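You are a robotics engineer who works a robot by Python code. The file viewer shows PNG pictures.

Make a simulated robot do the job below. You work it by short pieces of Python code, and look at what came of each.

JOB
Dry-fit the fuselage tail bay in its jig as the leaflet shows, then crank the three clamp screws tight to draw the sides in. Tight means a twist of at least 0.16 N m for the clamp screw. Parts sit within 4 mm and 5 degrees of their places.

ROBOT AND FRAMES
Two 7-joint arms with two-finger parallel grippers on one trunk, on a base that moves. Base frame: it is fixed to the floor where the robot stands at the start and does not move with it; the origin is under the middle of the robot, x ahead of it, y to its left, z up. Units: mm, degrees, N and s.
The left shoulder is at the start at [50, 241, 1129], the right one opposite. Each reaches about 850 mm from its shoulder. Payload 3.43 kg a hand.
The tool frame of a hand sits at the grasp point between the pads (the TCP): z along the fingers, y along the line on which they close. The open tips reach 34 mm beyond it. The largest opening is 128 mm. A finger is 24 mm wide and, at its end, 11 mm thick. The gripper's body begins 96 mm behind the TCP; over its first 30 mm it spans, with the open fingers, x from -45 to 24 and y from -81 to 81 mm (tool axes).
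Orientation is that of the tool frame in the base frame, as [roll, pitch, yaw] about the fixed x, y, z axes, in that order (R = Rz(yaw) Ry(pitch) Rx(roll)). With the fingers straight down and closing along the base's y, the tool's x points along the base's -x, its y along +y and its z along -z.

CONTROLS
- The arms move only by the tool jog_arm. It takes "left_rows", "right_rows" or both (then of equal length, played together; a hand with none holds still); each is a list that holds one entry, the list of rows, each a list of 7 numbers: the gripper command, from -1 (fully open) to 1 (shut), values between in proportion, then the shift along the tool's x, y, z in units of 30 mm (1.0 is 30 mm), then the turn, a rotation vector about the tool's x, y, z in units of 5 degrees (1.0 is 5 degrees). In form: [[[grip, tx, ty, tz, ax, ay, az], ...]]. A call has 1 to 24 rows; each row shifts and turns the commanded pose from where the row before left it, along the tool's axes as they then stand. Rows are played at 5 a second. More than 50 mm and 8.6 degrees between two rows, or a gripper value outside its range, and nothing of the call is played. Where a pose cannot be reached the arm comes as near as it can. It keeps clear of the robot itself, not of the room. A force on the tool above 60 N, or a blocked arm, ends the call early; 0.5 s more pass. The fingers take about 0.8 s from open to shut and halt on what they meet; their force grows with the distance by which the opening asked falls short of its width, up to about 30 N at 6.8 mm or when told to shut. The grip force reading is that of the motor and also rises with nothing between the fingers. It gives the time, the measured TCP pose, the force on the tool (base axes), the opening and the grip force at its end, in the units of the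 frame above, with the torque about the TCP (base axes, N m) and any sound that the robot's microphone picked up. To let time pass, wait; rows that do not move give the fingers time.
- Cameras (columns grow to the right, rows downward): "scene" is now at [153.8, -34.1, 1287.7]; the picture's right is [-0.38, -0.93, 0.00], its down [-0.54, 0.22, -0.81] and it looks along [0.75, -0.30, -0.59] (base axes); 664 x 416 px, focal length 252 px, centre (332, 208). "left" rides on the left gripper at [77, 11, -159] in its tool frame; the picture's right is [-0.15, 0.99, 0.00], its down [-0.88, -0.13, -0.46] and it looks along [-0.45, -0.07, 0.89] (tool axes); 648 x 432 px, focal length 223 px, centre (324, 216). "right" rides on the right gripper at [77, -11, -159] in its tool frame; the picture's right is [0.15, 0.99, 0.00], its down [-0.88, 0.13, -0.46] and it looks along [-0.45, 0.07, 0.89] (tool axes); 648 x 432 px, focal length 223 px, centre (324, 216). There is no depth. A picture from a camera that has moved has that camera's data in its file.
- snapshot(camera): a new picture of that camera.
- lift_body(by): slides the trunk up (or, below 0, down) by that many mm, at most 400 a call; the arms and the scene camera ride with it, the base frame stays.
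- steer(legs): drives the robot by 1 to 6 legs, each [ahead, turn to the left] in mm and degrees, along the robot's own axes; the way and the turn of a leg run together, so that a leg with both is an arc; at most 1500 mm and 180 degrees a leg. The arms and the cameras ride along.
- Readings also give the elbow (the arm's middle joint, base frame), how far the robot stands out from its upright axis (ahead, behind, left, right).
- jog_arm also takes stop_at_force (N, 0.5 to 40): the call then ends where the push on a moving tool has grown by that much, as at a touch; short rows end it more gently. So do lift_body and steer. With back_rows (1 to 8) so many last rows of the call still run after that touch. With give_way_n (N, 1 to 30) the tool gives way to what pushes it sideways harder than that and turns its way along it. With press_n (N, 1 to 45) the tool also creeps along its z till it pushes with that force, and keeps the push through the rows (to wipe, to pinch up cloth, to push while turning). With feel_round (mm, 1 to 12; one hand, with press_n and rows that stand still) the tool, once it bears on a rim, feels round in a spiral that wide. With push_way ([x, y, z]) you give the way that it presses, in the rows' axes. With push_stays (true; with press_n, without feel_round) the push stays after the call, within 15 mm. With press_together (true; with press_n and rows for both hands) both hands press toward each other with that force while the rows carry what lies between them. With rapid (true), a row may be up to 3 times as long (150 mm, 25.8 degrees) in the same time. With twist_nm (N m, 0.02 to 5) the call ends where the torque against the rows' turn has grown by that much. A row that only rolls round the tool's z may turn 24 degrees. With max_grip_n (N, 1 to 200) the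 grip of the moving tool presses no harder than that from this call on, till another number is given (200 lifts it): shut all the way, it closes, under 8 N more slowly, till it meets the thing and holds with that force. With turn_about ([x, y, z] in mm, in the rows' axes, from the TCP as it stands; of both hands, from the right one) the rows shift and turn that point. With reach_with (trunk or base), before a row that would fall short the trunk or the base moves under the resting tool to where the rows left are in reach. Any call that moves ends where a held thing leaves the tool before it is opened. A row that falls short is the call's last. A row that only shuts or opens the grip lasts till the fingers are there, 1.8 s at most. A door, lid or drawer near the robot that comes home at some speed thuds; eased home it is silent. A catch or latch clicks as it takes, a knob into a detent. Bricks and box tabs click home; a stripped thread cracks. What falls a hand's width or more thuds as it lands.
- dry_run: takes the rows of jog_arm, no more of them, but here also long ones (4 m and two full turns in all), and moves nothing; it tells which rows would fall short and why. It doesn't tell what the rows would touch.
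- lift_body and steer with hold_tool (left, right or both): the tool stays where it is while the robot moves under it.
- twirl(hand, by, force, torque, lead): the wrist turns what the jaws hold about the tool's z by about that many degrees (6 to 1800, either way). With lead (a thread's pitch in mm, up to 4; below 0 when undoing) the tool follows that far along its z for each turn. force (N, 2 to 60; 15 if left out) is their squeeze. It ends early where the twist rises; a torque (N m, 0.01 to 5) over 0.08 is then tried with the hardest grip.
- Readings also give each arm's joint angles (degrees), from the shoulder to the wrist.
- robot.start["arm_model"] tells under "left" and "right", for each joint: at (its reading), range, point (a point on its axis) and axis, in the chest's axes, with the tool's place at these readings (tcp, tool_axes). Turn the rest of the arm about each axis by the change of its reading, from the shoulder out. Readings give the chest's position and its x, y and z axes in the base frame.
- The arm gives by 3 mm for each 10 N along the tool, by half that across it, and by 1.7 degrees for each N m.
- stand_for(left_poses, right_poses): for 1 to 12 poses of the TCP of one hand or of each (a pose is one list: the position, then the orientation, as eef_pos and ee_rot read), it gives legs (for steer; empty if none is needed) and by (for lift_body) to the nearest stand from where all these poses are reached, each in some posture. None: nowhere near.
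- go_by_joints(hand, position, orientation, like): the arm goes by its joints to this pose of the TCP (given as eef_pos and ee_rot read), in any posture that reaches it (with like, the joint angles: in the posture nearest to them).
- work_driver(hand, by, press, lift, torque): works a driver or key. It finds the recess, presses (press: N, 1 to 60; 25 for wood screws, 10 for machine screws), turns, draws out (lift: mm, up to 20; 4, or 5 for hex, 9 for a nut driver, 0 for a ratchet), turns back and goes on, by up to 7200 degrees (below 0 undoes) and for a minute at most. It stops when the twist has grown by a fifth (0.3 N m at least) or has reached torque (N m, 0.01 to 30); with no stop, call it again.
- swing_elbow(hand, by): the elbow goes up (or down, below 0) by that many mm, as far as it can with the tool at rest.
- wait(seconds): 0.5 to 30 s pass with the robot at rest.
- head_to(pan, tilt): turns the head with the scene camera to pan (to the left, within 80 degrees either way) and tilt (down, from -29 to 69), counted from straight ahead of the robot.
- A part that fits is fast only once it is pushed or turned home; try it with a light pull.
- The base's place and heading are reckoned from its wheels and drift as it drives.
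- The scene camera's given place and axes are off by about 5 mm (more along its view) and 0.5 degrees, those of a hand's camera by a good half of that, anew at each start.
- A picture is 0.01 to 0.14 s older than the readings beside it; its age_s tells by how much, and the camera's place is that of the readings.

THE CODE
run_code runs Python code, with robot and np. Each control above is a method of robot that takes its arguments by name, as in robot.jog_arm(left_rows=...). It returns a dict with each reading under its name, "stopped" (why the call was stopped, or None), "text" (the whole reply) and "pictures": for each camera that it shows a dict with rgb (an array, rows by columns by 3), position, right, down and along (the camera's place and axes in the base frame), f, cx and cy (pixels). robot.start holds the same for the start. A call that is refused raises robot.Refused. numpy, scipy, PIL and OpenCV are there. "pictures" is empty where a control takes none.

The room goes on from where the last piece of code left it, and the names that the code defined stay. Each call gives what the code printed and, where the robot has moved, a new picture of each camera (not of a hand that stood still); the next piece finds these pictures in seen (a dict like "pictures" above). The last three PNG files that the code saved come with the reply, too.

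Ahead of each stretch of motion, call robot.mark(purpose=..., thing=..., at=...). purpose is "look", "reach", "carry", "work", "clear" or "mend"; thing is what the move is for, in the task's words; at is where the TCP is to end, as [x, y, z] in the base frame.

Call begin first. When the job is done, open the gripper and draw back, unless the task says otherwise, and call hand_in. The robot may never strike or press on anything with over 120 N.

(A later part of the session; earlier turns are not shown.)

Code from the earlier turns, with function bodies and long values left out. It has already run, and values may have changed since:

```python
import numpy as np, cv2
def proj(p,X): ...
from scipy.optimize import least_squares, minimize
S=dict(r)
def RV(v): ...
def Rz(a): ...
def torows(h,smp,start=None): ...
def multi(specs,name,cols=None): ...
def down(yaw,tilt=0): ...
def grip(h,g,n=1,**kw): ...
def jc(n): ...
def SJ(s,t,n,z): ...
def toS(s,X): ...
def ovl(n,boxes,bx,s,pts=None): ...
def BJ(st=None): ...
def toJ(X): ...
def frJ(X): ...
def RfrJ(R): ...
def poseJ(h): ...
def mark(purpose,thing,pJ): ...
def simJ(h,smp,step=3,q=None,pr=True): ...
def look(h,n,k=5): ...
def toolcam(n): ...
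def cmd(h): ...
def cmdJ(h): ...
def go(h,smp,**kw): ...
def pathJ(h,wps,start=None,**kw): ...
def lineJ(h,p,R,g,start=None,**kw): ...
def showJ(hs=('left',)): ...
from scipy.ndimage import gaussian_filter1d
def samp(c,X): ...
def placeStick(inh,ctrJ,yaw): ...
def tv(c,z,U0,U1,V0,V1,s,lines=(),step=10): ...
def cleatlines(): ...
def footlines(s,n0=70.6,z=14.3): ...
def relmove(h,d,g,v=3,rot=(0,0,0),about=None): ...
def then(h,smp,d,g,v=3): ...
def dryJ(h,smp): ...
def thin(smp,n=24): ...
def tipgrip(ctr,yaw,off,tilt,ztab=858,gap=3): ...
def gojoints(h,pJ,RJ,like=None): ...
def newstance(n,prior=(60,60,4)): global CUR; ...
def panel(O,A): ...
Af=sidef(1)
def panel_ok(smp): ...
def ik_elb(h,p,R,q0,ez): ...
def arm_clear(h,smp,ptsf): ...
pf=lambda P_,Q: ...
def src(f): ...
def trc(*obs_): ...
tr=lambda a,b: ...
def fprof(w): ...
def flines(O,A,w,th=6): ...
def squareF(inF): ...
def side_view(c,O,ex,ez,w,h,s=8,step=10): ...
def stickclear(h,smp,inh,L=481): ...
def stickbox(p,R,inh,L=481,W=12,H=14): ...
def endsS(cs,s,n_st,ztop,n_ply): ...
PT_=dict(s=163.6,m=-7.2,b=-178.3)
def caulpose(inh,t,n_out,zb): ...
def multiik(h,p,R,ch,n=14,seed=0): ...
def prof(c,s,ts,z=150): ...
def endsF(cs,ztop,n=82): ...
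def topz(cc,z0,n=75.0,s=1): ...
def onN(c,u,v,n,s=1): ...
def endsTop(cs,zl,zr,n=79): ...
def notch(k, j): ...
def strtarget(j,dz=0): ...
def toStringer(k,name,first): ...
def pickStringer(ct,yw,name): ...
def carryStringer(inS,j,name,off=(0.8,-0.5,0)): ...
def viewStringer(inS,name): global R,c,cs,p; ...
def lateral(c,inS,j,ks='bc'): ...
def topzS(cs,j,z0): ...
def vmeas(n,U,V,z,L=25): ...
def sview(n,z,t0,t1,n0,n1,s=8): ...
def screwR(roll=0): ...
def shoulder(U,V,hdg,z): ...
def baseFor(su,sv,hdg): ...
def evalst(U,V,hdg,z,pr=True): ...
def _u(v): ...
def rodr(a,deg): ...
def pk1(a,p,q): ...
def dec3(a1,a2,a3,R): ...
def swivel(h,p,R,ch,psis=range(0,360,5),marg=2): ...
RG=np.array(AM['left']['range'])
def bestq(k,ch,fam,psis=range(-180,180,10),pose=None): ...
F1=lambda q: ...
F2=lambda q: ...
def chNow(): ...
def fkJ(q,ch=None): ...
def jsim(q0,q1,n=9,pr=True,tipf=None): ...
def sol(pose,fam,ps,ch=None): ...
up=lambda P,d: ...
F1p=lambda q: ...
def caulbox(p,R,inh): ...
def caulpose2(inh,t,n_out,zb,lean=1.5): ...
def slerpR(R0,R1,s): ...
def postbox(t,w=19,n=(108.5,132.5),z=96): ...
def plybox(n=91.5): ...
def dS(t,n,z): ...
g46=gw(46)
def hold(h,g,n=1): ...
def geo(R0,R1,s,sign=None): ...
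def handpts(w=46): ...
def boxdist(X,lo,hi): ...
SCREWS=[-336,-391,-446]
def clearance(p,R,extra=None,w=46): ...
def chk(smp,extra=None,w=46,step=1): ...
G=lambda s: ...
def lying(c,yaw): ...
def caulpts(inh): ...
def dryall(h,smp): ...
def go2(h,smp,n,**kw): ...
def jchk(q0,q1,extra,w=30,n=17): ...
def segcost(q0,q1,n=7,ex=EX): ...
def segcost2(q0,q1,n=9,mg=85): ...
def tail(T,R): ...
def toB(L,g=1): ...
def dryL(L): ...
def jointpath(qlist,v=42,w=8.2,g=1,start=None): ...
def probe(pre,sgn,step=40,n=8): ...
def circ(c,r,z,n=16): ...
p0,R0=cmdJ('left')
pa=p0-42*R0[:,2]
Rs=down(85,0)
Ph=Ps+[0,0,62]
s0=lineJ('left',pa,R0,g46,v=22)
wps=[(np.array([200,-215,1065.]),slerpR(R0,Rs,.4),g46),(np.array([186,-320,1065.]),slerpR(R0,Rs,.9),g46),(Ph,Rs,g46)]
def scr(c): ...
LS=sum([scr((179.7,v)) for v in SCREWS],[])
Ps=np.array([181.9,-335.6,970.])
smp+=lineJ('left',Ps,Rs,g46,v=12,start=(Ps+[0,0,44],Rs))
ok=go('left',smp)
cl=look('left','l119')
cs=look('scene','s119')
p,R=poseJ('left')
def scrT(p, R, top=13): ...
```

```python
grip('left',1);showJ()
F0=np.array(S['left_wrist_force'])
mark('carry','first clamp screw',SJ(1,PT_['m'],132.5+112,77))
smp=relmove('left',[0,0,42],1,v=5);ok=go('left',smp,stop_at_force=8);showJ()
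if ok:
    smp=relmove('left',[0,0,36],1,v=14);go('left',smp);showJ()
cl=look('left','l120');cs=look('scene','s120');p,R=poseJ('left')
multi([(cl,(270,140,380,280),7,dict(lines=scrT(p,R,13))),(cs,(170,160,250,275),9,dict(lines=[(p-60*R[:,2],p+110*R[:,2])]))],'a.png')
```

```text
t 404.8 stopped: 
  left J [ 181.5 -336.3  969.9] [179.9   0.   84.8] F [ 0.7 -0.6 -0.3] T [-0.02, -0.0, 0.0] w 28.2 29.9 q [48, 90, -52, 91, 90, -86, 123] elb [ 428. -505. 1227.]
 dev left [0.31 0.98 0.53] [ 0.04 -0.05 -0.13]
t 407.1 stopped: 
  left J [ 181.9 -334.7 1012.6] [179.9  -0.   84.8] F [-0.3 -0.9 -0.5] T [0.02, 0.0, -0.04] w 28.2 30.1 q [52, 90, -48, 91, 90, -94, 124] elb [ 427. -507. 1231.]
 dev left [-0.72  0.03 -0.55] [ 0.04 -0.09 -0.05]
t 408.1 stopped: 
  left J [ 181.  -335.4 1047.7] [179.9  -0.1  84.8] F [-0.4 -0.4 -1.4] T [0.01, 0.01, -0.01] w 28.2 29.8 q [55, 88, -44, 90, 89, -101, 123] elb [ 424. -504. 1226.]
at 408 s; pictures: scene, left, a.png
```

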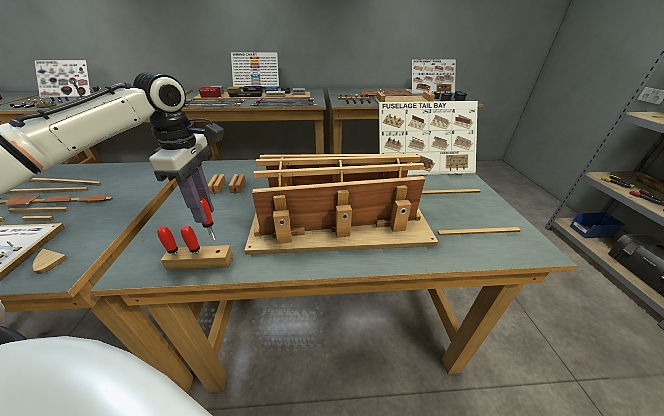

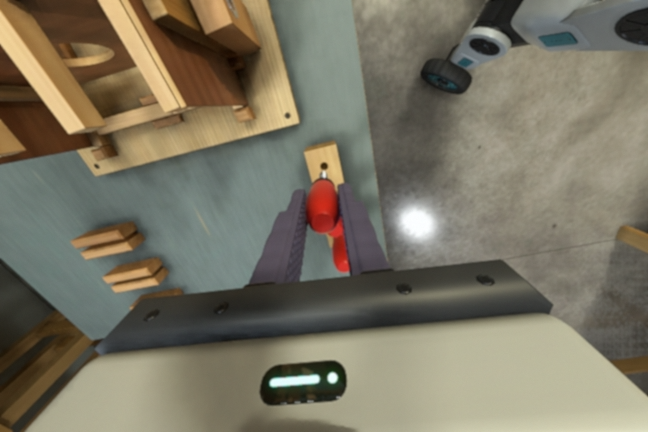

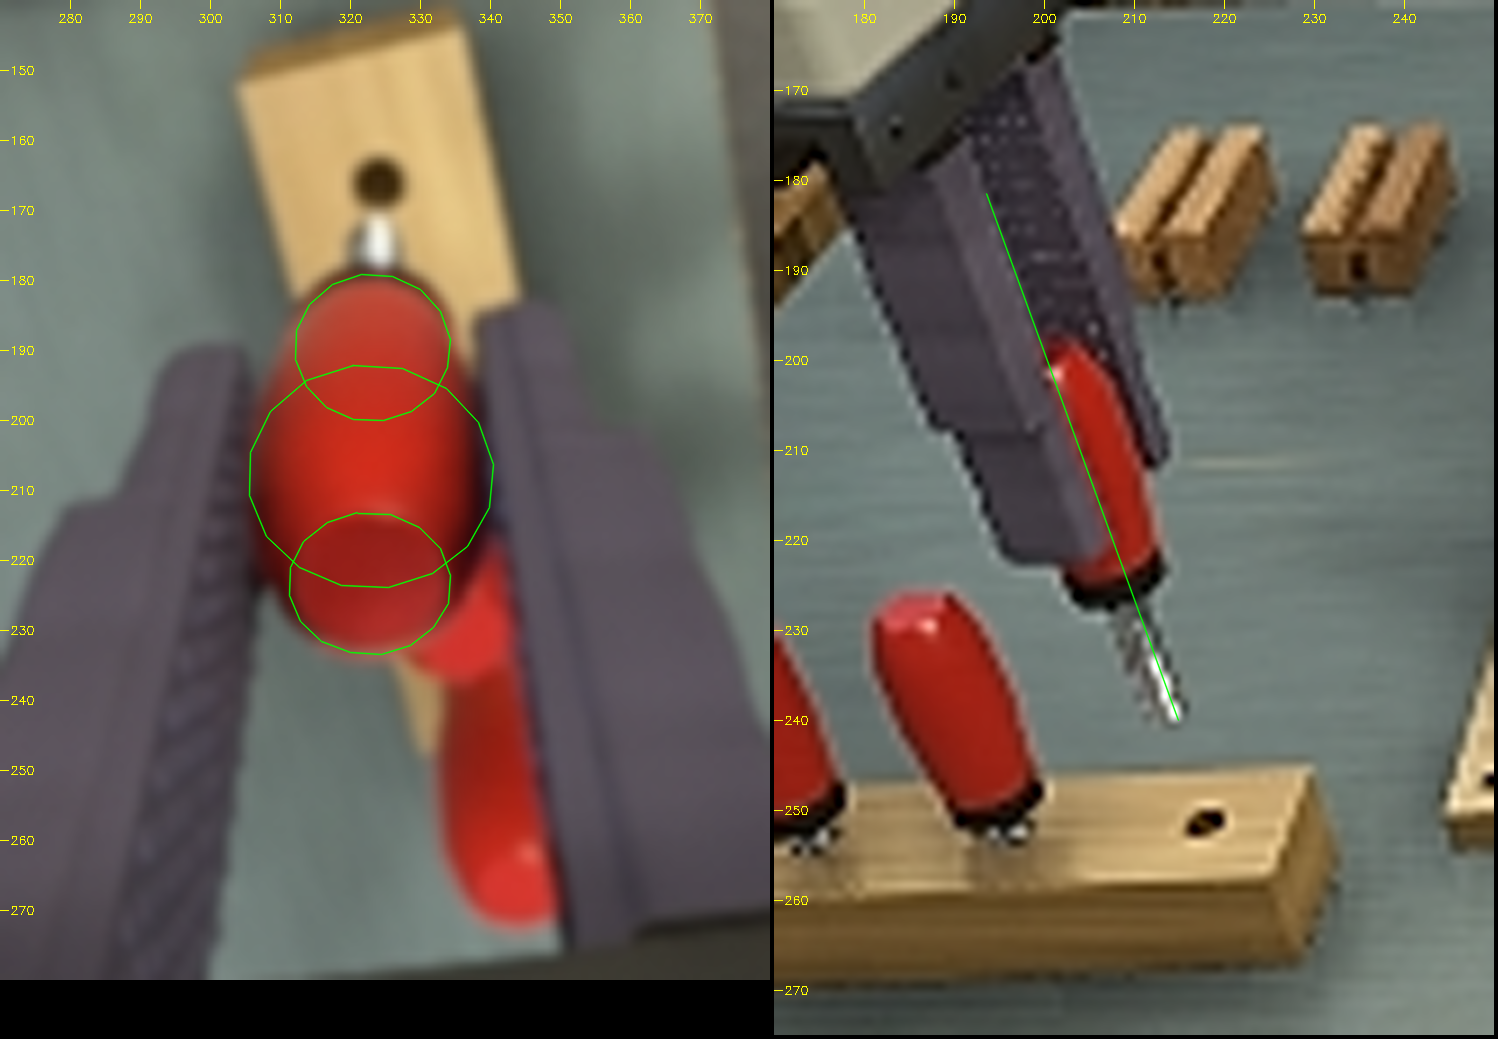

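```python
tc=toolcam('l120')
for L in (104,108,112): print(L,proj(tc,[4.5,-0.8,L]),proj(tc,[0,-0.8,L]))
def ring(c,t,z=77,n=133,pr=False):
    """centre of the grey insert ring in the side frame, by the colour edge"""
    c=jc(c) if isinstance(c,str) else c;rgb=c['rgb'].astype(np.float32);sat=(rgb[...,0]-rgb[...,2])/(rgb.sum(2)/3+10)
    ctr=np.array([t,z],float)
    for it in range(3):
        P=[]
        for a in np.radians(np.arange(0,360,10)):
            rr=np.arange(8.5,16,.1);X=np.array([SJ(1,ctr[0]+r*np.cos(a),n,ctr[1]+r*np.sin(a)) for r in rr]);uv=proj(c,X)-.5
            g=cv2.remap(sat,uv[:,0].astype(np.float32)[None],uv[:,1].astype(np.float32)[None],cv2.INTER_LINEAR)[0];d=gaussian_filter1d(g,4,order=1,mode='nearest');i=d.argmax()
            P.append((ctr[0]+rr[i]*np.cos(a),ctr[1]+rr[i]*np.sin(a),d[i]))
        P=np.array(P);s=least_squares(lambda x:np.hypot(P[:,0]-x[0],P[:,1]-x[1])-x[2],[*ctr,11],loss='soft_l1',f_scale=.3);ctr=s.x[:2]
    return np.round(s.x,2)
for n,ks in(('l100','sm'),('l101','sm'),('l102','sm'),('l107','smb'),('l108','smb'),('l109','smb'),('l115','mb'),('l116','mb'),('l117','mb')):
    print(n,{k:ring(n,PT_[k]).tolist() for k in ks})
```

```text
104 [322.8 172.9] [323.4 176.5]
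108 [322.8 172. ] [323.4 175.6]
112 [322.9 171.1] [323.4 174.6]
l100 {'s': [163.16, 76.74, 11.42], 'm': [-9.06, 76.43, 11.3]}
l101 {'s': [162.76, 76.34, 11.58], 'm': [-9.42, 76.26, 11.28]}
l102 {'s': [162.15, 75.66, 11.63], 'm': [-10.75, 75.73, 11.35]}
l107 {'s': [166.51, 76.73, 11.4], 'm': [-6.49, 76.36, 11.38], 'b': [-178.85, 76.08, 11.4]}
l108 {'s': [165.52, 77.21, 11.39], 'm': [-7.68, 76.85, 11.54], 'b': [-179.53, 76.55, 11.3]}
l109 {'s': [164.99, 76.91, 11.39], 'm': [-8.32, 76.41, 11.51], 'b': [-180.02, 76.28, 11.31]}
l115 {'m': [-5.14, 76.22, 11.49], 'b': [-177.82, 76.1, 11.34]}
l116 {'m': [-6.3, 77.01, 11.46], 'b': [-178.99, 76.76, 11.38]}
l117 {'m': [-6.09, 76.94, 11.48], 'b': [-179.02, 76.76, 11.44]}
at 408 s; pictures: none, as the robot has not moved
```

```python
HOLE={'s':(162.7,76.3),'m':(-7.5,76.5),'b':(-178.6,76.5)};LT=109
SCREWS=[-391,-446]
def spose(k,gap,roll=-80,dt=0,dz=0): return SJ(1,HOLE[k][0]+dt,132.5+LT+gap,HOLE[k][1]+dz),screwR(roll)
EXS=np.array([(x,y,z) for x,y in((5,0),(-5,0),(0,5),(0,-5)) for z in(70,90,LT)]+[(x,y,60) for x,y in((12,0),(-12,0),(0,12),(0,-12))],float)
p0,R0=cmdJ('left');ph,Rh=spose('m',14)
wps=[(np.array([212,-250,1050.]),slerpR(R0,Rh,.25),1),(np.array([252,-60,985.]),slerpR(R0,Rh,.85),1),(ph+dS(0,14,3),Rh,1),(ph,Rh,1)]
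smp=pathJ('left',wps,v=30,w=7);print(len(smp));o=simJ('left',smp,step=2);chk(smp,EXS,29)
ext=[(frJ(ph+dS(0,-25,0)),RfrJ(Rh@Rz(a)),1) for a in(0,100,200,300)]
print(robot.dry_run(left_rows=[torows('left',smp+ext,start=cmd('left'))])['text'])
```

```text
16
0 [ 55  90 -45  96  89 -98 128] 0.0 tcp [ 186. -322. 1048.] elb [ 429. -509. 1231.]
2 [ 54  92 -46 114  80 -90 144] 0.0 tcp [ 204. -272. 1048.] elb [ 436. -515. 1237.]
4 [ 52  87 -48 128  62 -90 161] 0.0 tcp [ 217. -224. 1040.] elb [ 420. -501. 1220.]
6 [  40   74  -42  135   37 -101  170] 0.0 tcp [ 227. -177. 1025.] elb [ 394. -461. 1159.]
8 [  36   58  -50  135    7 -111  170] 0.0 tcp [ 237. -131. 1009.] elb [ 387. -407. 1090.]
10 [  34   45  -61  127  -20 -113  168] 0.0 tcp [247. -84. 993.] elb [ 399. -356. 1039.]
12 [  34   34  -69  114  -38 -112  170] 0.0 tcp [254. -35. 975.] elb [ 413. -306. 1009.]
14 [  28   22  -65   97  -55 -104  170] 0.0 tcp [255.  13. 956.] elb [ 455. -265.  972.]
15 [  27   22  -62   95  -56 -101  170] 0.0 tcp [245.  15. 952.] elb [ 459. -264.  969.]
0 [ 186 -322 1048] screws 40 | 1 [ 195 -297 1049] screws 65 | 2 [ 204 -272 1048] side 68 | 3 [ 211 -247 1046] side 60 | 4 [ 217 -224 1040] posts 44 | 5 [ 222 -200 1033] posts 24 | 6 [ 227 -177 1025] posts 10 | 7 [ 232 -154 1017] posts 8 | 8 [ 237 -131 1009] posts 11 | 9 [ 242 -108 1001] posts 27 | 10 [247 -84 993] posts 49 | 11 [251 -60 984] posts 53 | 12 [254 -35 975] posts 32 | 13 [255 -11 965] posts 21 | 14 [255  13 956] posts 23 | 15 [245  15 952] posts 14 | 
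every row is in reach
at 408 s; pictures: scene
```

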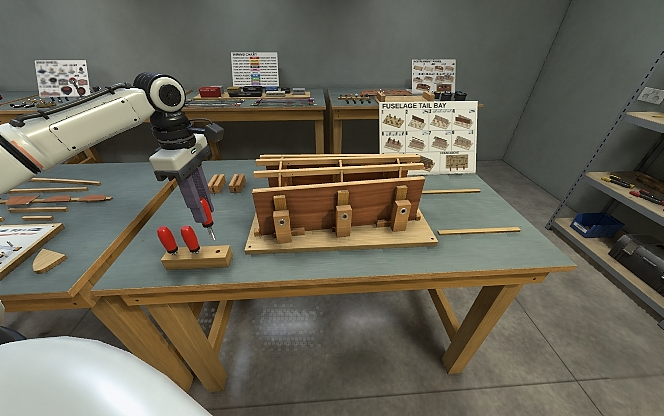

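```python
ph,Rh=spose('m',14,roll=-62)
wps=[(np.array([222,-240,1045.]),slerpR(R0,Rh,.18),1),(np.array([262,-120,1010.]),slerpR(R0,Rh,.58),1),(ph+dS(-12,20,6),slerpR(R0,Rh,.97),1),(ph,Rh,1)]
smp=pathJ('left',wps,v=30,w=7);print(len(smp));o=simJ('left',smp,step=2);chk(smp,EXS,29)
ext=[(frJ(ph+dS(0,-25,0)),RfrJ(Rh@Rz(a)),1) for a in(0,100,200,300)]
print(robot.dry_run(left_rows=[torows('left',smp+ext,start=cmd('left'))])['text'])
```

```text
16
0 [ 55  89 -44  95  88 -99 127] 0.0 tcp [ 188. -321. 1048.] elb [ 426. -506. 1227.]
2 [ 55  88 -45 110  81 -96 141] 0.0 tcp [ 210. -267. 1045.] elb [ 421. -502. 1223.]
4 [ 55  82 -46 123  68 -99 155] 0.0 tcp [ 229. -218. 1038.] elb [ 403. -483. 1204.]
6 [  54   72  -53  132   47 -107  165] 0.0 tcp [ 244. -173. 1026.] elb [ 379. -444. 1170.]
8 [  56   61  -67  135   26 -113  170] 5.6 tcp [ 257. -128. 1012.] elb [ 361. -396. 1139.]
9 [  54   57  -72  134   14 -113  170] 13.7 tcp [ 261. -105. 1003.] elb [ 359. -378. 1124.]
10 [  53   52  -78  131    2 -113  170] 19.6 tcp [263. -82. 994.] elb [ 359. -358. 1106.]
12 [  26   29  -58  115  -42 -110  145] 0.0 tcp [265. -34. 974.] elb [ 446. -299.  979.]
14 [  29   23  -65   99  -53 -105  152] 0.0 tcp [256.   9. 956.] elb [ 451. -267.  975.]
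15 [  30   23  -66   95  -53 -103  154] 0.0 tcp [245.  15. 952.] elb [ 449. -263.  977.]
0 [ 188 -321 1048] screws 41 | 1 [ 199 -294 1047] screws 67 | 2 [ 210 -267 1045] side 77 | 3 [ 220 -242 1043] posts 77 | 4 [ 229 -218 1038] posts 59 | 5 [ 237 -195 1032] posts 44 | 6 [ 244 -173 1026] posts 37 | 7 [ 252 -151 1019] posts 37 | 8 [ 257 -128 1012] posts 36 | 9 [ 261 -105 1003] posts 41 | 10 [263 -82 994] posts 55 | 11 [264 -58 984] posts 64 | 12 [265 -34 974] posts 44 | 13 [262 -12 965] posts 29 | 14 [256   9 956] posts 24 | 15 [245  15 952] posts 14 | 
left hand would fall short: row 10, 11, 12, 13, 14, 15, 16, 17, 18 (row 10: joint 6, 7 at its end (1 is at the shoulder); short by 20.0 mm and 5.0 degrees; another posture of the arm reaches the last pose; with reach_with the robot looks for a place from which the rows are in reach)
at 408 s; pictures: scene
```

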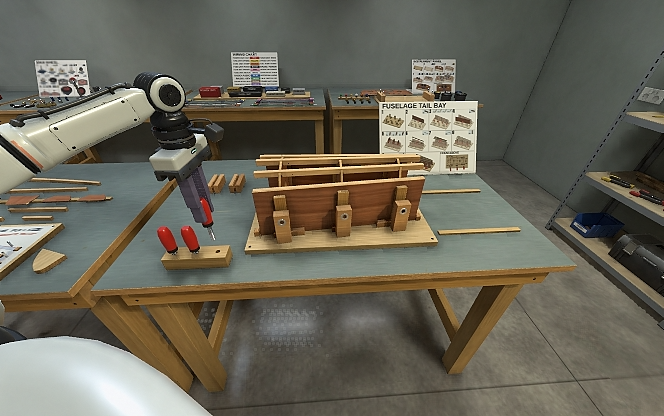

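```python
q0=np.array(S['left_joint angles'])
pre=(ph+dS(0,12,0),Rh)
for ps in(-160,-150,-140):
    q1=sol(pre,F2,ps)
    if q1 is None: continue
    print(ps,np.round(q1),jsim(q0,q1,13,False));jchk(q0,q1,EXS,29,13)
q1=sol(pre,F2,-150)
smp=jointpath([q0,q1],v=32,w=7,start=(p0,R0));smp+=lineJ('left',ph,Rh,1,v=12,start=pre);print(len(smp))
print(robot.dry_run(left_rows=[torows('left',smp[:20]+ext,start=cmd('left'))])['text'])
```

```text
-160 [ 12.  10. -42.  96. -74. -86. 144.] (161, 530, 373, 102)
[180, -336, 1048] screws 25 | [155, -327, 1010] screws 27 | [132, -311, 977] bench 13 | [114, -289, 948] bench 0 | [102, -261, 925] side 0 | [97, -228, 907] side 0 | [99, -190, 894] side 0 | [109, -150, 887] side 0 | [127, -109, 886] side 0 | [152, -71, 892] bench 0 | [183, -36, 906] side 0 | [219, -7, 926] posts 0 | [257, 16, 953] posts 25
-150 [ 18.  15. -50.  96. -67. -93. 146.] (155, 524, 373, 106)
[180, -336, 1048] screws 25 | [158, -330, 1010] screws 23 | [138, -319, 978] bench 14 | [122, -302, 950] bench 0 | [110, -278, 928] side 0 | [104, -247, 910] side 0 | [104, -211, 898] side 0 | [112, -171, 891] side 0 | [127, -129, 890] side 0 | [151, -88, 895] bench 0 | [181, -48, 907] side 0 | [217, -13, 927] posts 6 | [257, 16, 953] posts 25
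-140 [  24.   19.  -59.   96.  -60. -100.  150.] (149, 517, 373, 109)
[180, -336, 1048] screws 25 | [161, -333, 1010] screws 20 | [144, -326, 979] bench 15 | [130, -312, 952] bench 0 | [118, -291, 931] side 0 | [111, -263, 914] side 0 | [110, -229, 903] side 0 | [116, -190, 896] side 0 | [129, -147, 895] side 0 | [150, -102, 899] side 0 | [179, -59, 910] side 0 | [215, -19, 928] posts 13 | [257, 16, 953] posts 25
18
every row is in reach
at 408 s; pictures: scene
```

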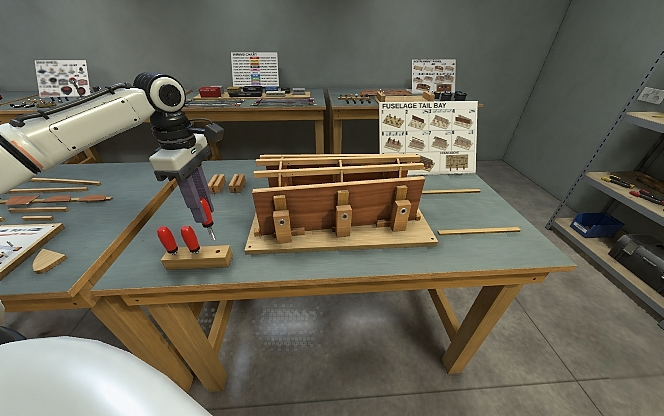

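```python
def minmarg(o): return min(np.minimum(q-RG[:,0],RG[:,1]-q)[3:].min() for q,e,_ in o),max(e for q,e,_ in o)
def minclear(smp,extra,w,skip=(0,2)): return min(min(clearance(toJ(p),BJ()[0]@R,extra,w).values()) for p,R,g in smp[skip[0]:len(smp)-skip[1]])
def carry(p0,R0,ph,Rh,lean,roll,pm,fr=.5):
    Rm=RV([lean,0,0])@slerpR(R0,Rh,fr)@Rz(roll)
    return pathJ('left',[(p0+(pm-p0)*[.6,.45,.1],slerpR(R0,Rm,.4),1),(pm,Rm,1),(ph+dS(-10,20,5),slerpR(Rm,Rh,.93),1),(ph,Rh,1)],v=30,w=7,start=(p0,R0))
for lean in(0,15,25):
  for roll in(0,25):
    for pm in(np.array([245,-140,1010.]),np.array([250,-150,980.])):
        smp=carry(p0,R0,ph,Rh,lean,roll,pm);o=simJ('left',smp,pr=False)
        print(lean,roll,pm,len(smp),np.round(minmarg(o),1),round(minclear(smp,EXS,29,(1,3))),np.round(o[-1][0]).astype(int),robot.dry_run(left_rows=[torows('left',smp[:20]+ext,start=cmd('left'))])['text'][:70])
```

```text
0 0 [ 245. -140. 1010.] 15 [ 2.  13.6] 26 [  32   23  -68   95  -51 -105  155] left hand would fall short: row 10, 11, 12, 13, 14, 15 (row 10: joint 
0 0 [ 250. -150.  980.] 16 [2.  5.9] 29 [  32   23  -68   95  -51 -105  155] every row is in reach
0 25 [ 245. -140. 1010.] 17 [ 2.  15.6] 28 [  37   25  -74   95  -46 -108  158] left hand would fall short: row 13, 14, 15, 16, 17, 18 (row 13: joint 
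0 25 [ 250. -150.  980.] 17 [2.  5.8] 30 [  36   25  -74   95  -46 -108  158] every row is in reach
15 0 [ 245. -140. 1010.] 16 [2. 0.] 30 [  38   25  -77   95  -44 -110  159] every row is in reach
15 0 [ 250. -150.  980.] 16 [2.  0.1] 32 [  39   26  -78   95  -43 -110  160] every row is in reach
15 25 [ 245. -140. 1010.] 16 [2. 0.] 30 [  41   26  -79   95  -42 -111  161] every row is in reach
15 25 [ 250. -150.  980.] 16 [2. 0.] 34 [  41   26  -80   95  -42 -111  161] every row is in reach
25 0 [ 245. -140. 1010.] 17 [ 2.  55.1] 31 [  40   26  -78   95  -43 -110  160] every row is in reach
25 0 [ 250. -150.  980.] 17 [ 2.  75.3] 34 [  40   26  -79   95  -43 -110  160] every row is in reach
25 25 [ 245. -140. 1010.] 16 [2. 0.] 31 [  41   26  -81   95  -41 -111  162] every row is in reach
25 25 [ 250. -150.  980.] 16 [2. 0.] 35 [  41   26  -81   95  -41 -111  162] every row is in reach
at 408 s; pictures: scene
```

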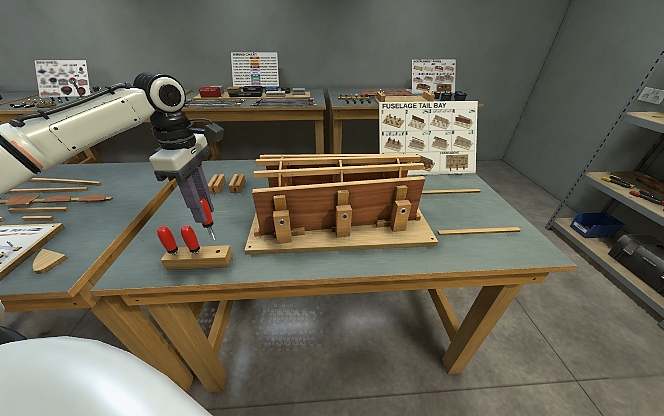

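```python
smp=carry(p0,R0,ph,Rh,15,25,np.array([250,-150,985.]));chk(smp,EXS,29)
ok=go('left',smp);showJ()
cl=look('left','l121');cs=look('scene','s121');p,R=poseJ('left')
tipS=toS(1,p+LT*R[:,2]);print('tip',tipS,'ring',ring(cl,-7.5))
def circS(t,z,r,n=132.6): 
    P=[SJ(1,t+r*np.cos(a),n,z+r*np.sin(a)) for a in np.linspace(0,2*np.pi,25)];return list(zip(P[:-1],P[1:]))
def shank(p,R,dx=0,dy=-0.8,L=LT,r=4.8):
    P=[p+R@np.array([dx+r*np.cos(a),dy+r*np.sin(a),L]) for a in np.linspace(0,2*np.pi,17)];return list(zip(P[:-1],P[1:]))
multi([(cl,(290,140,360,210),12,dict(lines=circS(*HOLE['m'],11.4)+shank(p,R))),(cs,(320,190,390,260),12,dict(lines=circS(*HOLE['m'],11.4)+[(p,p+LT*R[:,2])]))],'a.png')
```

```text
0 [ 188 -321 1047] screws 41 | 1 [ 201 -295 1045] screws 66 | 2 [ 213 -270 1041] bench 76 | 3 [ 223 -246 1035] bench 72 | 4 [ 230 -222 1025] posts 53 | 5 [ 237 -200 1013] posts 38 | 6 [ 242 -178 1001] posts 34 | 7 [ 247 -155  991] posts 34 | 8 [ 251 -131  983] posts 35 | 9 [ 254 -107  977] posts 46 | 10 [257 -83 973] bench 61 | 11 [259 -58 969] posts 52 | 12 [262 -34 965] posts 36 | 13 [260 -11 960] posts 27 | 14 [257  10 955] posts 24 | 15 [245  15 952] posts 14 | 
 dev left [-1.86  0.22 -0.49] [-0.06 -0.17 -0.04]
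t 411.7 stopped: 
  left J [243.3  15.  952. ] [-90.2  28.1  94.9] F [-0.3  0.3 -1.2] T [-0.01, -0.02, 0.0] w 28.2 29.4 q [35, 25, -72, 95, -47, -107, 157] elb [ 427. -258.  996.]
tip [ -7.  144.7  75.7] ring [-6.7 78.5 10.4]
at 412 s; pictures: scene, left, a.png
```

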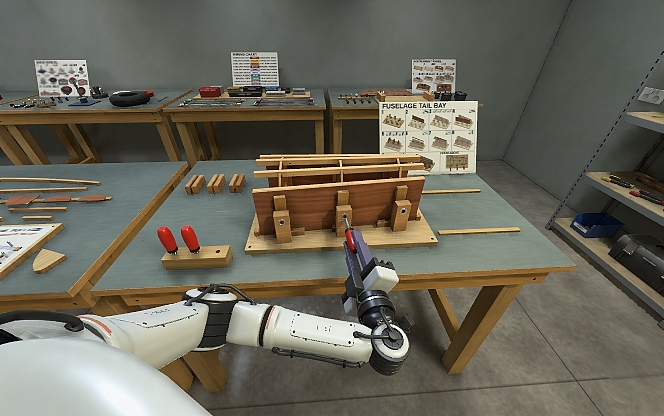

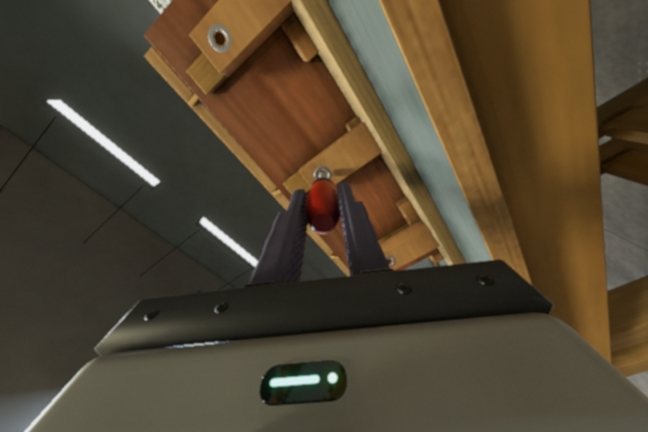

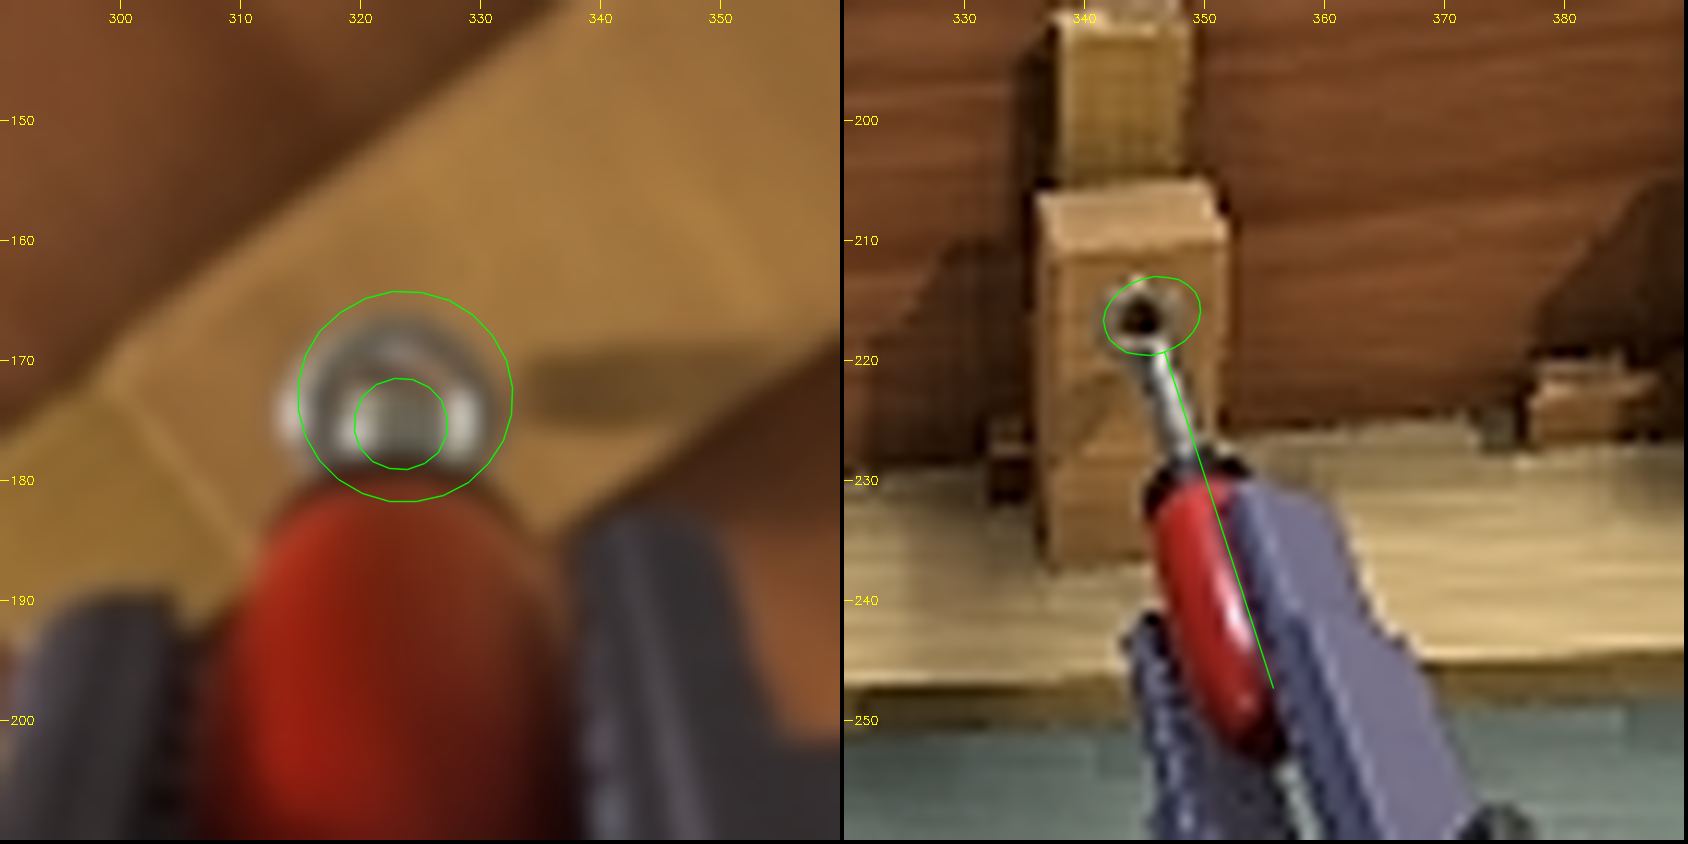

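```python
def ring2(c,t,z=77,n=133,r0=11.4,vmax=178):
    c=jc(c) if isinstance(c,str) else c;rgb=c['rgb'].astype(np.float32);sat=(rgb[...,0]-rgb[...,2])/(rgb.sum(2)/3+10)
    ctr=np.array([t,z],float)
    for it in range(4):
        P=[]
        for a in np.radians(np.arange(0,360,6)):
            rr=np.arange(8,15.5,.1);X=np.array([SJ(1,ctr[0]+r*np.cos(a),n,ctr[1]+r*np.sin(a)) for r in rr]);uv=proj(c,X)-.5
            if vmax and uv[35,1]>vmax: continue
            g=cv2.remap(sat,uv[:,0].astype(np.float32)[None],uv[:,1].astype(np.float32)[None],cv2.INTER_LINEAR)[0];d=gaussian_filter1d(g,5,order=1,mode='nearest');i=d.argmax()
            P.append((ctr[0]+rr[i]*np.cos(a),ctr[1]+rr[i]*np.sin(a)))
        P=np.array(P);s=least_squares(lambda x:np.hypot(P[:,0]-x[0],P[:,1]-x[1])-r0,ctr,loss='soft_l1',f_scale=.3);ctr=s.x
    return np.round(ctr,2),round(float(np.std(s.fun)),2),round(float(np.mean(s.fun)),2)
print(ring2(cl,-7.5,78),ring2(cl,162.7,77,vmax=None))
multi([ovl(cl,[postbox(-7.5,20,(107.3,132.4),97.5),postbox(162.7,20,(107.3,132.4),97.5)],(180,0,420,220),6)],'a.png')
im=cl['rgb'].astype(float);print(np.round(im[168:180,316:332].mean(2)).astype(int))
print(np.round(jc('l120')['rgb'].astype(float)[168:180,316:332,2]).astype(int))
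```

```text
(array([-8.1, 79.6]), 0.37, 0.03) (array([163.5,  79.2]), 0.19, 0.13)
[[119 121 109  98  93  96 105 106 100  90  86  91  99 107 113 113]
 [125 115  99  90  90  98 111 116 111 100  89  87  90  98 108 112]
 [124  99  90  89  83  84  93 101 107 107 103  93  86  89  99 107]
 [116  88  86  89  83  79  81  85  91 100 108 104  94  85  90 101]
 [100  81  92 112 115 104  93  88  87  91 105 124 128 103  86  93]
 [ 94  82 104 137 144 123 103  95  93  92 109 149 166 130  88  87]
 [ 97  87 116 152 152 124 102  95  95  96 113 159 183 144  91  84]
 [ 96  94 137 175 164 125 100  96  97  97 114 157 181 143  92  88]
 [ 92  96 138 173 158 118  94  91  92  94 111 150 165 131  91  92]
 [ 93  89 109 129 118  90  73  70  72  79 100 130 134 107  90  97]
 [ 93  74  71  73  66  54  48  47  49  55  71  89  91  83  91 102]
 [ 79  57  47  44  45  46  45  47  48  48  48  52  56  65  83 100]]
[[119 121 124 119  97  62  38  32  30  32  52  86 113 123 125 129]
 [117 119 121 121 112  92  77  74  72  74  92 112 122 124 125 128]
 [117 117 120 122 121 115 119 134 133 122 123 127 124 122 123 127]
 [116 117 121 123 120 118 144 181 184 157 136 128 122 120 122 127]
 [115 117 121 120 109 106 150 203 212 177 138 126 123 120 121 125]
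 [115 118 120 112  94 100 158 214 226 191 140 123 124 120 121 124]
 [115 119 118 106  94 111 169 222 233 197 139 119 122 120 119 122]
 [115 121 120 107 101 125 174 223 233 197 137 114 121 120 117 120]
 [117 122 121 106  98 117 160 207 222 189 132 112 122 121 117 118]
 [118 118 113  93  77  85 116 158 178 150 106 101 115 121 119 118]
 [109  95  80  62  48  50  63  89 106  88  63  71  91 106 113 118]
 [ 80  58  43  39  40  44  48  54  60  53  41  41  53  72  91 110]]
at 412 s; pictures: a.png
```

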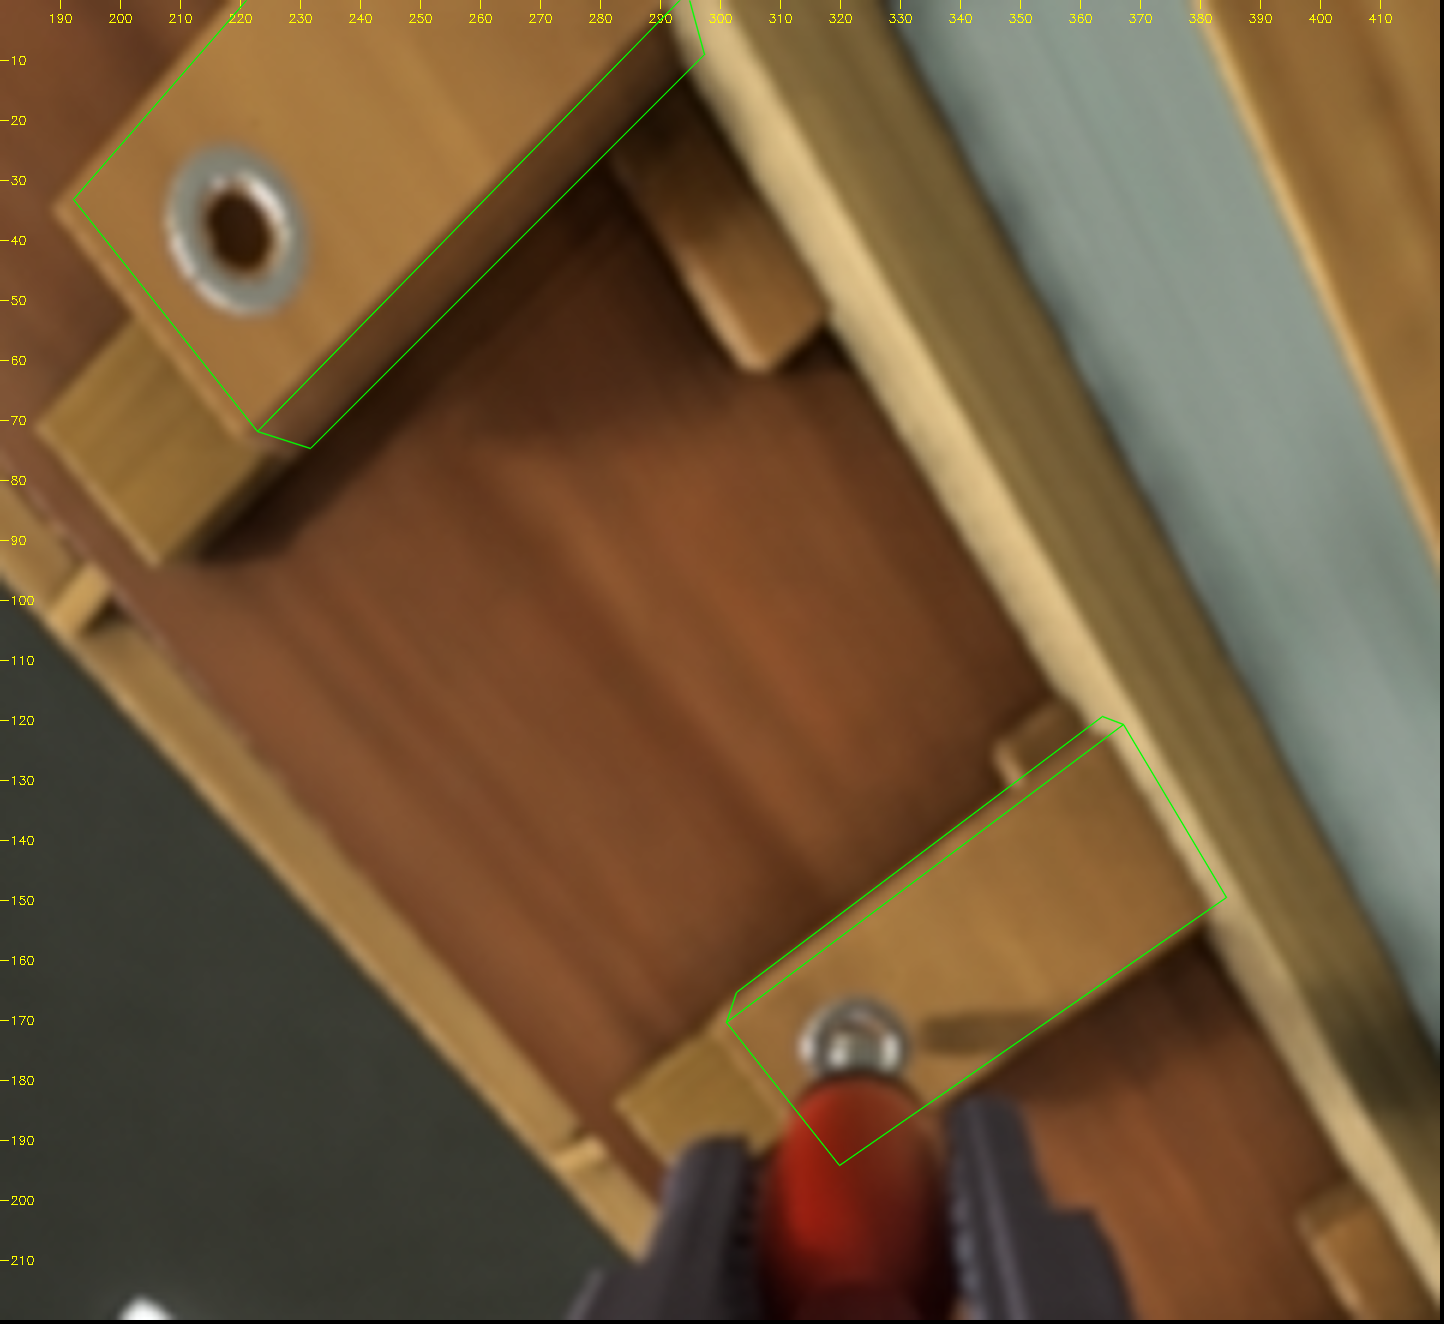

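```python
smp=relmove('left',dS(-1.5,-6.5,3.3),1,v=3);ok=go('left',smp,stop_at_force=5);showJ()
def viewS(k,n):
    cl=look('left','l%d'%n);cs=look('scene','s%d'%n);p,R=poseJ('left');tipS=toS(1,p+LT*R[:,2]);rg=ring2(cl,tipS[0],tipS[2]+1)
    ap=toS(1,p+R@np.array([0.4,-0.55,LT]));print('tip',tipS,'apparent',ap,'ring',rg,'ring-tip (t,z)',np.round(rg[0]-ap[[0,2]],1),'axis err deg',np.round(np.degrees(Af.T@R[:,2])[[0,2]],1))
    multi([(cl,(295,145,355,205),12,dict(lines=circS(*rg[0],11.4)+shank(p,R,0.4,-.55))),(cl,(295,145,355,205),12,{}),(cs,(int(proj(cs,p+LT*R[:,2])[0])-15,int(proj(cs,p+LT*R[:,2])[1])-20,int(proj(cs,p+LT*R[:,2])[0])+25,int(proj(cs,p+LT*R[:,2])[1])+40),12,{})],'a.png')
    return rg[0]-ap[[0,2]],tipS
e,tipS=viewS('m',122)
```

```text
dev left [-0.34  1.01 -0.18] [0.06 0.19 0.03]
t 412.7 stopped: 
  left J [237.8  13.8 955.4] [-89.9  27.9  95.1] F [ 0.8 -0.5 -1.2] T [0.0, -0.01, 0.0] w 28.2 29.9 q [32, 24, -67, 95, -51, -104, 155] elb [ 438. -263.  987.]
tip [ -7.9 139.1  79.7] apparent [ -7.3 139.1  80. ] ring (array([-7.5, 78.7]), 0.44, 0.36) ring-tip (t,z) [-0.2 -1.3] axis err deg [-0.   0.1]
at 413 s; pictures: scene, left, a.png
```

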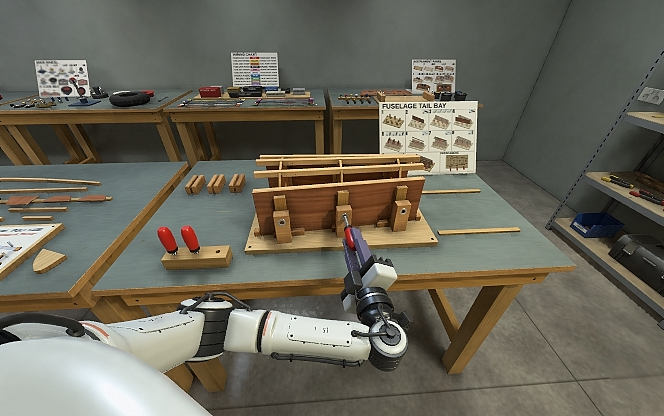

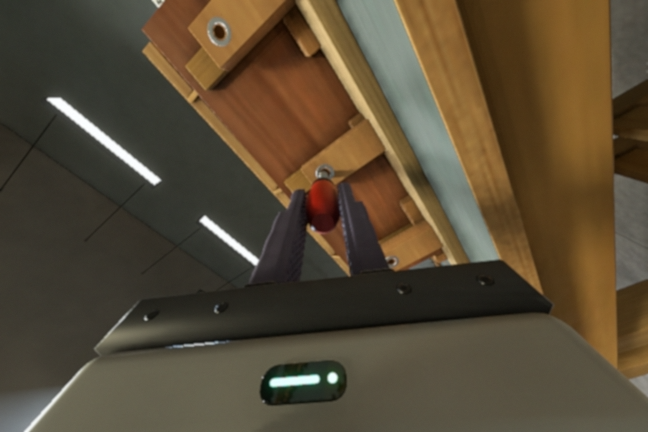

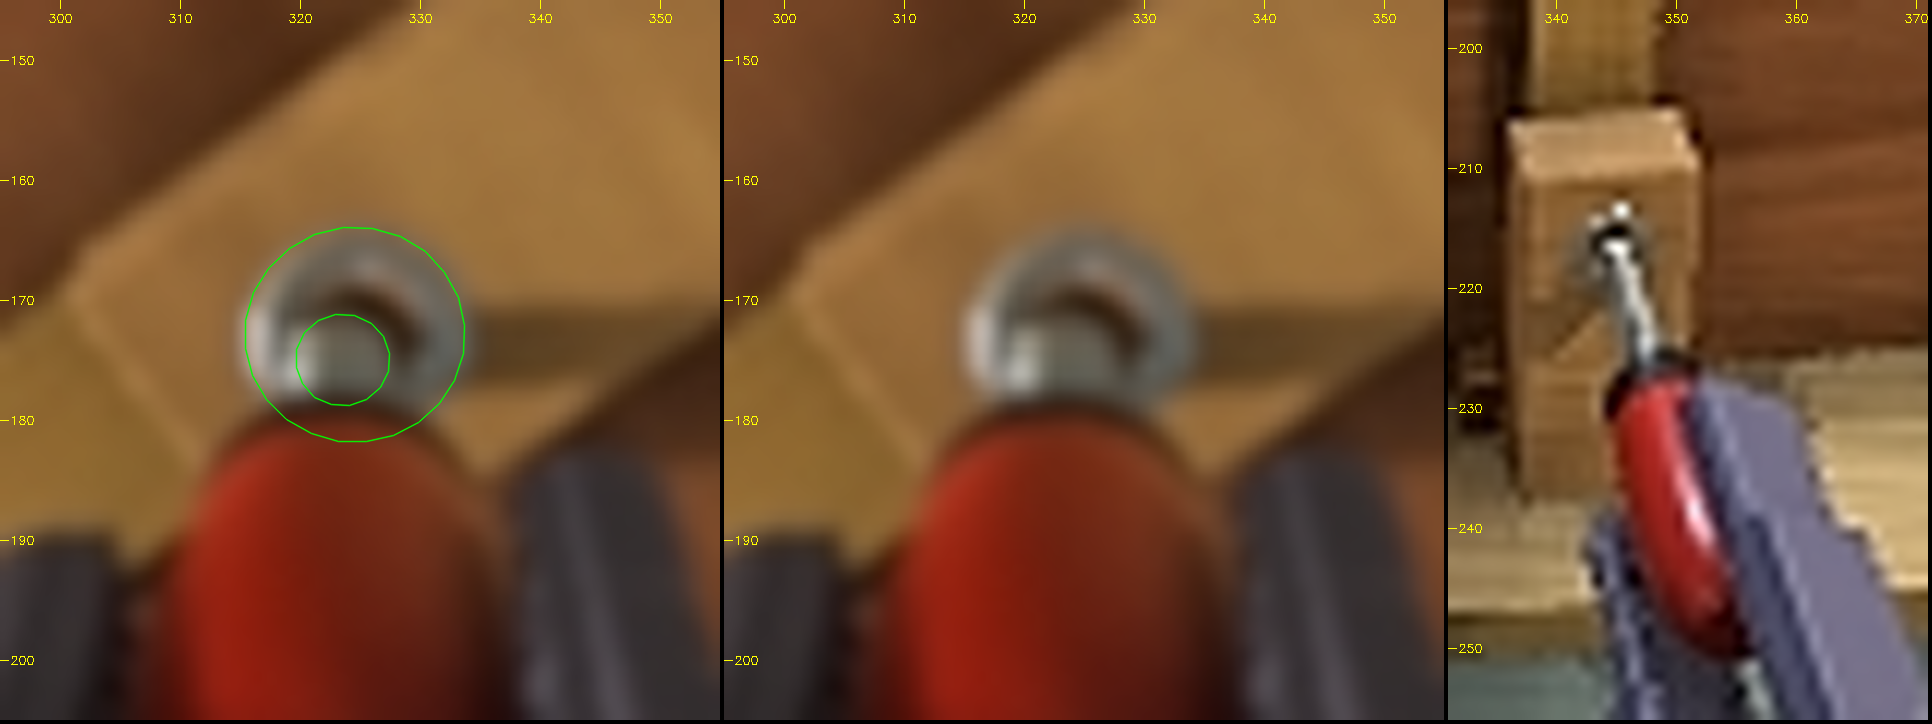

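```python
mark('work','first clamp screw',SJ(1,-7.5,99.5+LT,78))
smp=relmove('left',dS(-0.2,-4,-1.1),1,v=2);smp=then('left',smp,dS(0,-16,0),1,v=2)
ok=go('left',smp,stop_at_force=4);showJ()
e,tipS=viewS('m',123)
```

```text
dev left [-0.64  0.25  0.57] [-0.03 -0.26 -0.03]
t 415.6 stopped: 
  left J [217.5  11.5 955. ] [-90.3  28.   94.8] F [ 1.2 -0.4 -2.5] T [0.04, -0.23, 0.02] w 28.2 29.6 q [26, 22, -56, 94, -57, -95, 151] elb [ 467. -271.  970.]
tip [ -8.3 118.6  78.6] apparent [ -7.7 118.6  78.9] ring (array([-7.2, 78.8]), 0.38, 0.18) ring-tip (t,z) [ 0.5 -0.1] axis err deg [ 0.  -0.3]
at 416 s; pictures: scene, left, a.png
```

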